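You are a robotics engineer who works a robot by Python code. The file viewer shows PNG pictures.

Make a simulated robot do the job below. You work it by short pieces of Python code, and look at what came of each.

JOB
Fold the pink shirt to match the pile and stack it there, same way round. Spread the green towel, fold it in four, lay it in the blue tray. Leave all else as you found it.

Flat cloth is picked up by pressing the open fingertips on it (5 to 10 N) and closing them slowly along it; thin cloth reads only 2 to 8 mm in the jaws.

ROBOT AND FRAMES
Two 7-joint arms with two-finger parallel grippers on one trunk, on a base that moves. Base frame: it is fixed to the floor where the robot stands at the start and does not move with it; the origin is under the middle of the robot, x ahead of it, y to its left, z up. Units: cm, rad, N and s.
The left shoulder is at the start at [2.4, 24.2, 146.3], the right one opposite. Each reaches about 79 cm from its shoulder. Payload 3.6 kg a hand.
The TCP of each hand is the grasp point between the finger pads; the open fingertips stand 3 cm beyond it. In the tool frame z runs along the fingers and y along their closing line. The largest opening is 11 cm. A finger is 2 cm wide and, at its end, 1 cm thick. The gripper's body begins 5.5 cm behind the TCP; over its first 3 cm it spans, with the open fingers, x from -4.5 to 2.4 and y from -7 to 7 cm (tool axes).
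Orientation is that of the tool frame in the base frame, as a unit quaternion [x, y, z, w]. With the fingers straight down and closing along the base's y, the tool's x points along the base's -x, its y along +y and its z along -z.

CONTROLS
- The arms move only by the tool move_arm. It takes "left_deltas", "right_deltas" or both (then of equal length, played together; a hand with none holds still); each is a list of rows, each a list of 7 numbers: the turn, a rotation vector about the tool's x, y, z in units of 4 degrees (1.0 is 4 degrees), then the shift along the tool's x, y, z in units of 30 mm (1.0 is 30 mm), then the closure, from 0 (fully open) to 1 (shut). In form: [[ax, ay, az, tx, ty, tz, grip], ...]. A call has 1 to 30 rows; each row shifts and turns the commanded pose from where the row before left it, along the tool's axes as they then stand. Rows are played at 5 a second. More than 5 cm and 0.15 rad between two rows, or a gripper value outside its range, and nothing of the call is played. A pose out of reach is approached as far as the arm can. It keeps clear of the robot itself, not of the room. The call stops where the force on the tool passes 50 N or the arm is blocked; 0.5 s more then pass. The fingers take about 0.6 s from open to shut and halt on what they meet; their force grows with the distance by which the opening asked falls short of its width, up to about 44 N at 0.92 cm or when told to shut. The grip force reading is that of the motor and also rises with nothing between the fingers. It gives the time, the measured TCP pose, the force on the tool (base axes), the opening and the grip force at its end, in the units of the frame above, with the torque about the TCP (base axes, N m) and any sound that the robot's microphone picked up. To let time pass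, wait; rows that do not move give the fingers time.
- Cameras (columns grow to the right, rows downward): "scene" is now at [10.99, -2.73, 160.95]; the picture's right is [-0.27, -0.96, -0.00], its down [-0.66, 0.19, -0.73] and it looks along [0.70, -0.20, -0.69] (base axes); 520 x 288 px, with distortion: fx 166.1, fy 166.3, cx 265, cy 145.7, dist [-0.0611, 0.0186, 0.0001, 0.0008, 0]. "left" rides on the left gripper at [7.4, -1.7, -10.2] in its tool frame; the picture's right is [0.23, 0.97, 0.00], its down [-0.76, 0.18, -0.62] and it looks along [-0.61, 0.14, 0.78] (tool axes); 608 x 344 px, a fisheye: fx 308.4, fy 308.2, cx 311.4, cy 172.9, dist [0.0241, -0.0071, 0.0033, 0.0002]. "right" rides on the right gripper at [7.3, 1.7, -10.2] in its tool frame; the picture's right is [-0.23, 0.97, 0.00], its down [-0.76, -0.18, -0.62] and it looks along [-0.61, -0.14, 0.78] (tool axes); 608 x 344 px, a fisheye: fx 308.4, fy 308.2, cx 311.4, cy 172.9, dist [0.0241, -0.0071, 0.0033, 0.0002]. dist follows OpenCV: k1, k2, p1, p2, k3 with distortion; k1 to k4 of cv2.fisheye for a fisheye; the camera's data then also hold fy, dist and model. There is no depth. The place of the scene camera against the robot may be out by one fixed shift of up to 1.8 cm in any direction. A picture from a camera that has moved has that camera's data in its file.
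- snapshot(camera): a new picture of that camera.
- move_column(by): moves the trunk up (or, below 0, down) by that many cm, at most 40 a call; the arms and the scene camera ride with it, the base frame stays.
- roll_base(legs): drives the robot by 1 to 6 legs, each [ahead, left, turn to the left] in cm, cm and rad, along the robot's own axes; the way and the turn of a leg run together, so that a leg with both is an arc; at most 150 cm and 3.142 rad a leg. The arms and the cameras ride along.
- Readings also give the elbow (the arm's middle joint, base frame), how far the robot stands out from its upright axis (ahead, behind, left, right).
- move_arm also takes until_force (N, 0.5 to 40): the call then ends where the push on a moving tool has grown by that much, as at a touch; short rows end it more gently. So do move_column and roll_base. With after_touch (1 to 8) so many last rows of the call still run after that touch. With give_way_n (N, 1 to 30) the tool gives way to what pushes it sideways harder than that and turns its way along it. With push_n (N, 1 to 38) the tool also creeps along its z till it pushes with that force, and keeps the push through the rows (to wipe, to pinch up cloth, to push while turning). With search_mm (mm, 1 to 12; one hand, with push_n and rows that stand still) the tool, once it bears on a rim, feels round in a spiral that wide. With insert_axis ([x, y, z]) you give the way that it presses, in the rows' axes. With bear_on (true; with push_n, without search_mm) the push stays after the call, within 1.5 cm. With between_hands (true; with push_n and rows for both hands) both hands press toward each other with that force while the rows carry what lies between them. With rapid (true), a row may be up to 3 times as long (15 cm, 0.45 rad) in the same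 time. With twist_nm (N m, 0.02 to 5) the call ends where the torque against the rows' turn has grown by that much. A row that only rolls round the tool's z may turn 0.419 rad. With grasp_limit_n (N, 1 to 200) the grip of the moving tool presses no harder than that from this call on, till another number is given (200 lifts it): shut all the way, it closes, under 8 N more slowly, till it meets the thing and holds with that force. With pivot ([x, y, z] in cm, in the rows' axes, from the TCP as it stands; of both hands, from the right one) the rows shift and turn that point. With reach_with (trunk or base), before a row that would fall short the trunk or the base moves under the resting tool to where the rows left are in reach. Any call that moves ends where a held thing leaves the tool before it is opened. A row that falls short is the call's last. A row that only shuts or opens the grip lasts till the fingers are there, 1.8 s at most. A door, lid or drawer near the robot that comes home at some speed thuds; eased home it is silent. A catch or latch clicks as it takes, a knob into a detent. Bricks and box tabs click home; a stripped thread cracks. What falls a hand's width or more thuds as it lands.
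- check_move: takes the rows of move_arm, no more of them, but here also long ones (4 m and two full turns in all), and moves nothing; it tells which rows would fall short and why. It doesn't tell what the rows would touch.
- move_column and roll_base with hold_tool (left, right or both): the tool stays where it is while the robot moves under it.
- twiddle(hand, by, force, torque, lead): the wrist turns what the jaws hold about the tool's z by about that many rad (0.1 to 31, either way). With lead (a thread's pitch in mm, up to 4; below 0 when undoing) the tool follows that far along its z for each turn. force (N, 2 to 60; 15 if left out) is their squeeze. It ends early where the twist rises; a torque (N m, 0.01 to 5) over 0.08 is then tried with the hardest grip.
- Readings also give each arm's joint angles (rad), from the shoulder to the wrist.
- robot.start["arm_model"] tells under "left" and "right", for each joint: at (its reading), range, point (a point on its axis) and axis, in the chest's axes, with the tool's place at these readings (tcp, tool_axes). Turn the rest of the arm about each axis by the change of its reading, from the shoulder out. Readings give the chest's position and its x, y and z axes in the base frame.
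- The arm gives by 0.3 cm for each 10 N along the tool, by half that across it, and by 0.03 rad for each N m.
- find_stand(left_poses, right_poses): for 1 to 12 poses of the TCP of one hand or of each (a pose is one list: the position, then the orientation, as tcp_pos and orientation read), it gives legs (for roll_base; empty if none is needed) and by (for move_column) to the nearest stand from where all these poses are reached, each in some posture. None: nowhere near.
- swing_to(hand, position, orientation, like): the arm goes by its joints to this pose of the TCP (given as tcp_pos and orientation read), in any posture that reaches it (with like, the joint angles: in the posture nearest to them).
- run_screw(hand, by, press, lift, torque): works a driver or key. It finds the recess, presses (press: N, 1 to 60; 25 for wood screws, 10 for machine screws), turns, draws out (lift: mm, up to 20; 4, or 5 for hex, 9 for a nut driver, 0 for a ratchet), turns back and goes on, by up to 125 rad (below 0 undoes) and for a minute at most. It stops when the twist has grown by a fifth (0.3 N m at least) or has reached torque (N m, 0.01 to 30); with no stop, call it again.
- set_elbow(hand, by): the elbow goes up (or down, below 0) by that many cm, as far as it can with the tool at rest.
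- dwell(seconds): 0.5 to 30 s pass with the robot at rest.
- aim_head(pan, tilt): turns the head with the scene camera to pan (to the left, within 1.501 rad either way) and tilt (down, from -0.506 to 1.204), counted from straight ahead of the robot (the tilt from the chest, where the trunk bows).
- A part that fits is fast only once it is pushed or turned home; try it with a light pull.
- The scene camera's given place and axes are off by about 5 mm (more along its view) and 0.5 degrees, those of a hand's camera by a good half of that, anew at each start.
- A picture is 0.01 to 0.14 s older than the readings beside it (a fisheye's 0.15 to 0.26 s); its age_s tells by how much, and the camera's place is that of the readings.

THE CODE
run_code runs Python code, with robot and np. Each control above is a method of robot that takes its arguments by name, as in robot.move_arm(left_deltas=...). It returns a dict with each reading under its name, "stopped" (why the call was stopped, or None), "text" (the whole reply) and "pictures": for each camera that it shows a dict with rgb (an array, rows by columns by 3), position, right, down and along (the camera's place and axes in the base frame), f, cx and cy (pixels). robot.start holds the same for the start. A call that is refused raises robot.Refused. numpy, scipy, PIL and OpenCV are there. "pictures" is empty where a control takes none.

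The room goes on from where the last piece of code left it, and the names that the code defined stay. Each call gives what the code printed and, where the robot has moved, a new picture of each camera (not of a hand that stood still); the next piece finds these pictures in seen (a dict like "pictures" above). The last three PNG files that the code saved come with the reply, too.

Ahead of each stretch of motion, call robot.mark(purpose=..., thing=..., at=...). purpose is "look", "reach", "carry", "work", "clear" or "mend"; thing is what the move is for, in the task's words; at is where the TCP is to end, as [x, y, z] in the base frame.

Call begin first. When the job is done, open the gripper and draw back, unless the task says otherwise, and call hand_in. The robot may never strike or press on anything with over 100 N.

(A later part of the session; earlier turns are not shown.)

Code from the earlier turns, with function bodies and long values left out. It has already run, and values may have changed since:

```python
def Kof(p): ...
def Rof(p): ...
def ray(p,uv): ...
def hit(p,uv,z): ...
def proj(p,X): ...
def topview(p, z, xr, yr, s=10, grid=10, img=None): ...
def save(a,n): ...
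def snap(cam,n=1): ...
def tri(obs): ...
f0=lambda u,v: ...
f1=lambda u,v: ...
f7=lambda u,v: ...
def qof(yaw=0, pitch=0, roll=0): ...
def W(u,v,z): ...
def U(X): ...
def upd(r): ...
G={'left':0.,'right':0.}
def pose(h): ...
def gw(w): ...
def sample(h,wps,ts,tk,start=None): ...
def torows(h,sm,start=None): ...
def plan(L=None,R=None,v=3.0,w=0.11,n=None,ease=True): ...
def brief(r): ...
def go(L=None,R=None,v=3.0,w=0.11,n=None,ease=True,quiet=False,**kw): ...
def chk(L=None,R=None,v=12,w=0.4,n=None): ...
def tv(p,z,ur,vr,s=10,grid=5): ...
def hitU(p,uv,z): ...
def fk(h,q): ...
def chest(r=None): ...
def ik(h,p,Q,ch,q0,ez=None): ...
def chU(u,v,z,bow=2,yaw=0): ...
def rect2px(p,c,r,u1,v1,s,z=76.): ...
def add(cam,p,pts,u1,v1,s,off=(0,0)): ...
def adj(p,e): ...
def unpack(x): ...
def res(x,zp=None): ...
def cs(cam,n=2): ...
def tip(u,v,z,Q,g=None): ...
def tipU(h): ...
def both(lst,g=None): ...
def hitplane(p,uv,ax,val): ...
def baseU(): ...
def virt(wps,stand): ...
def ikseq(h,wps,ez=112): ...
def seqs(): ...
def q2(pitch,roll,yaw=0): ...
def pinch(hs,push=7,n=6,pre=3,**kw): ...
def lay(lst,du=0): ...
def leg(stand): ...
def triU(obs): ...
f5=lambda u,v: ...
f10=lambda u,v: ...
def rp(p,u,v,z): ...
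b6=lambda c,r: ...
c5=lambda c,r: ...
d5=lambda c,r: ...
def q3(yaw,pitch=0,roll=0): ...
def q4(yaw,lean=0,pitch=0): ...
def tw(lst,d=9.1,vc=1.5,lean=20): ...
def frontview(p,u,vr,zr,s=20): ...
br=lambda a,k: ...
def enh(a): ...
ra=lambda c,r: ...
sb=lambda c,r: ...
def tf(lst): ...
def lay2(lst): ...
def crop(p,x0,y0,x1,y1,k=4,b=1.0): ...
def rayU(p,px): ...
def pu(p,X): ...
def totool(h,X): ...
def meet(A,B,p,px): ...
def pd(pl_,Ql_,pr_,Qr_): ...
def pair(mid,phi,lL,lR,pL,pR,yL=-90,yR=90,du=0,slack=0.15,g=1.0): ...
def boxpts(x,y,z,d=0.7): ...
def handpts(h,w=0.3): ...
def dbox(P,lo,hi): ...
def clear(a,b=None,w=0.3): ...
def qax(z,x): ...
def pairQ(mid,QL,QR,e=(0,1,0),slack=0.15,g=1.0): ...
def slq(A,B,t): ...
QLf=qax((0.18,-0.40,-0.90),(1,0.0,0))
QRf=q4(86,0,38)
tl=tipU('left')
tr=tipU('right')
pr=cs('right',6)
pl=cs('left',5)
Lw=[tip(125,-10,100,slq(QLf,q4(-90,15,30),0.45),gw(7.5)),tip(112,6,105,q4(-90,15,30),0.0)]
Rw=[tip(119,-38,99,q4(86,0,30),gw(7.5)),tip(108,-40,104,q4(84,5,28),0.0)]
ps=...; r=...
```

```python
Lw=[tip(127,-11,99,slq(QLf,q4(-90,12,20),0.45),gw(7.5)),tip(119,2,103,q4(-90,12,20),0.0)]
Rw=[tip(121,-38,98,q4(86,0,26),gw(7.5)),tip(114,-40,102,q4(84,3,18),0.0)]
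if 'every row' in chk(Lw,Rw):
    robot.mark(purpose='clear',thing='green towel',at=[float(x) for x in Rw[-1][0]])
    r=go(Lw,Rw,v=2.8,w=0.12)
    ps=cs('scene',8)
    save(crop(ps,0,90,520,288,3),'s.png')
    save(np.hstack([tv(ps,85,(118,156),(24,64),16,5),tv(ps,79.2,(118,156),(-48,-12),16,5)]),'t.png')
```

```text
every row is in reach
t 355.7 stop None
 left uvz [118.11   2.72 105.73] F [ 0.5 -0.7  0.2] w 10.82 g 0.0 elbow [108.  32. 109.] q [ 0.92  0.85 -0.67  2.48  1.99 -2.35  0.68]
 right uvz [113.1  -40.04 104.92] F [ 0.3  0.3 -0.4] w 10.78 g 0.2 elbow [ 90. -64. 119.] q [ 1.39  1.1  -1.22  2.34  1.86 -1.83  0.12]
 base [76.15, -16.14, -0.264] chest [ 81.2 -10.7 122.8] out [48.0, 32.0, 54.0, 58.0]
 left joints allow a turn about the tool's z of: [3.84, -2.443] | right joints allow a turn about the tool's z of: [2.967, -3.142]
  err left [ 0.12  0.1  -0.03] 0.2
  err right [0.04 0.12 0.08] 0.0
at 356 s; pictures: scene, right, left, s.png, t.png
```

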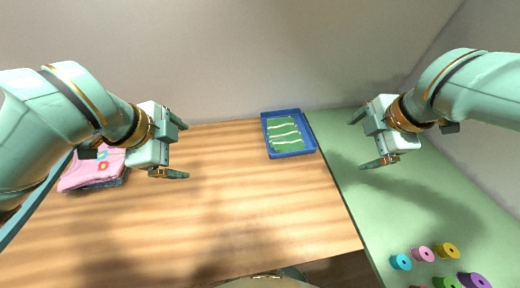

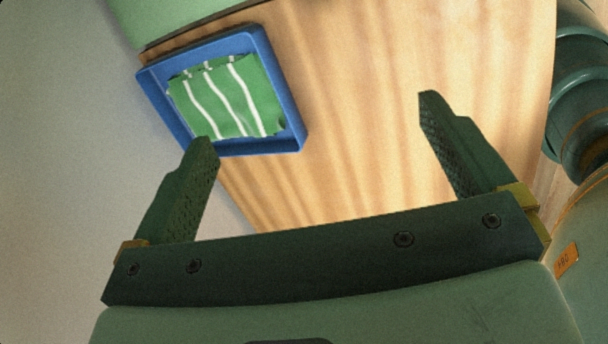

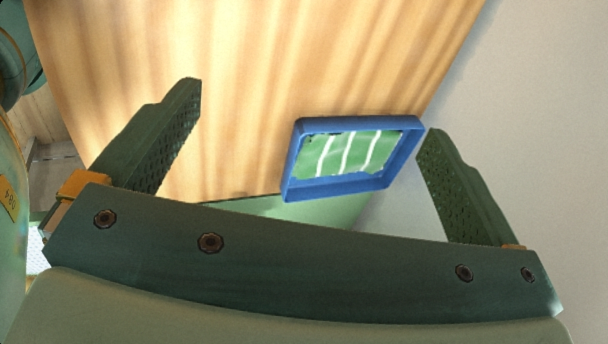

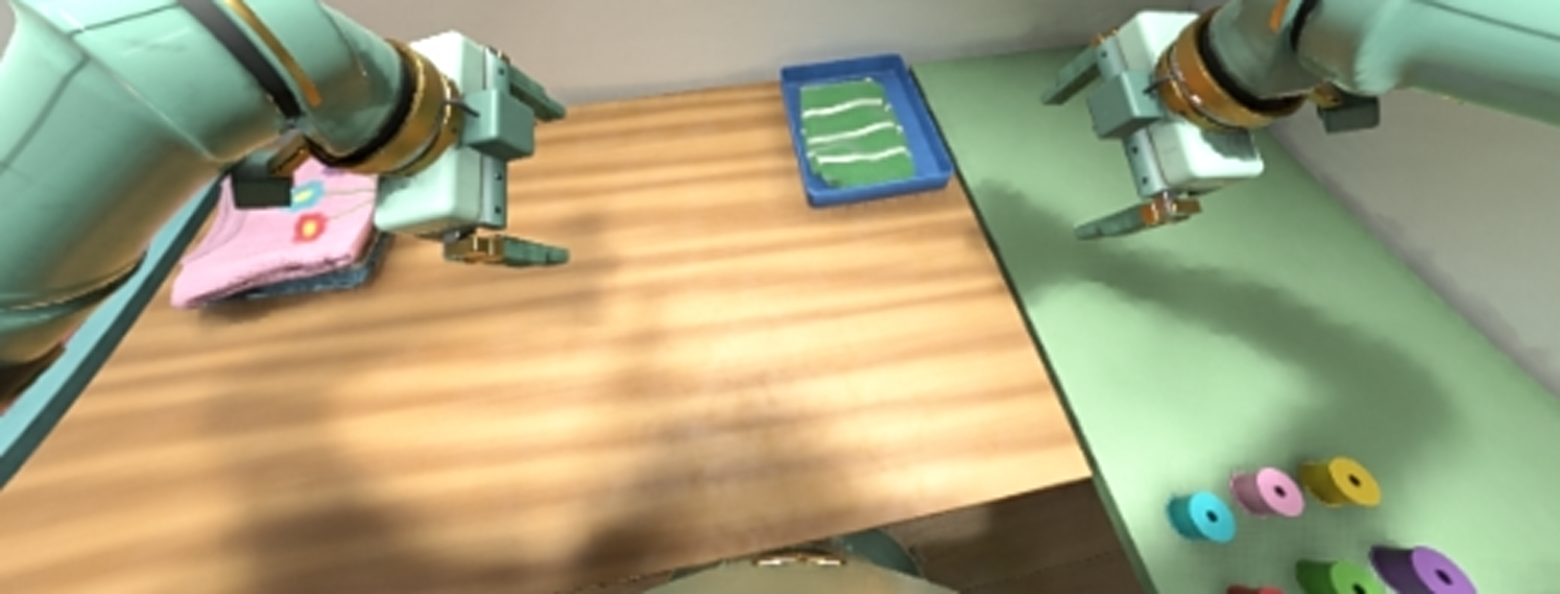

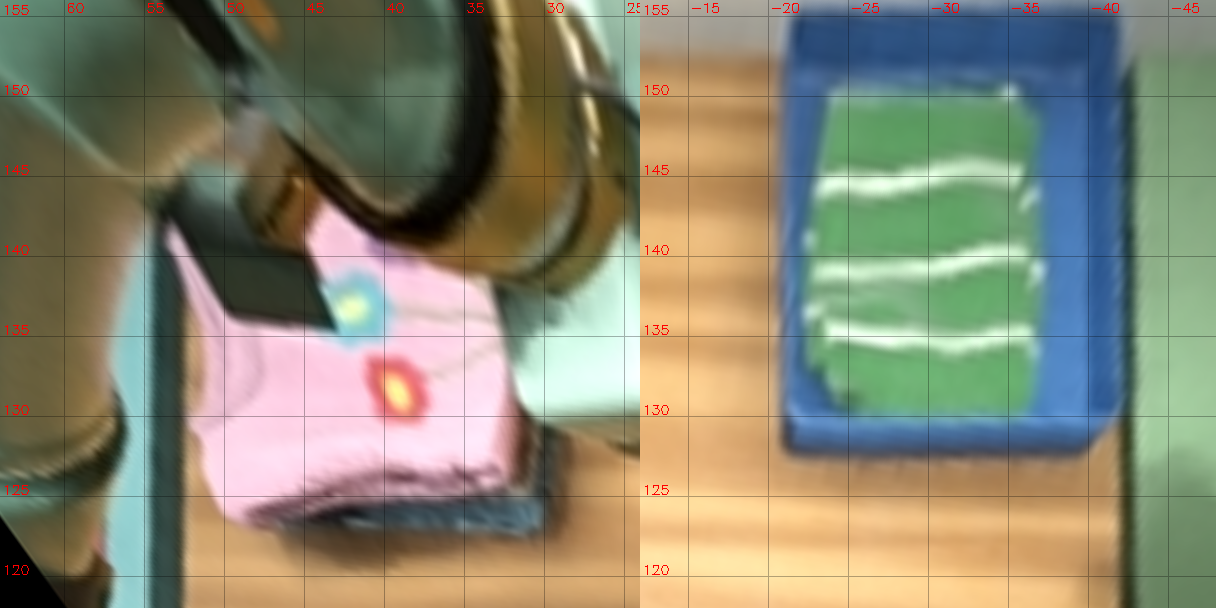

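Request:
hand_in()

```text
Handed in.
```

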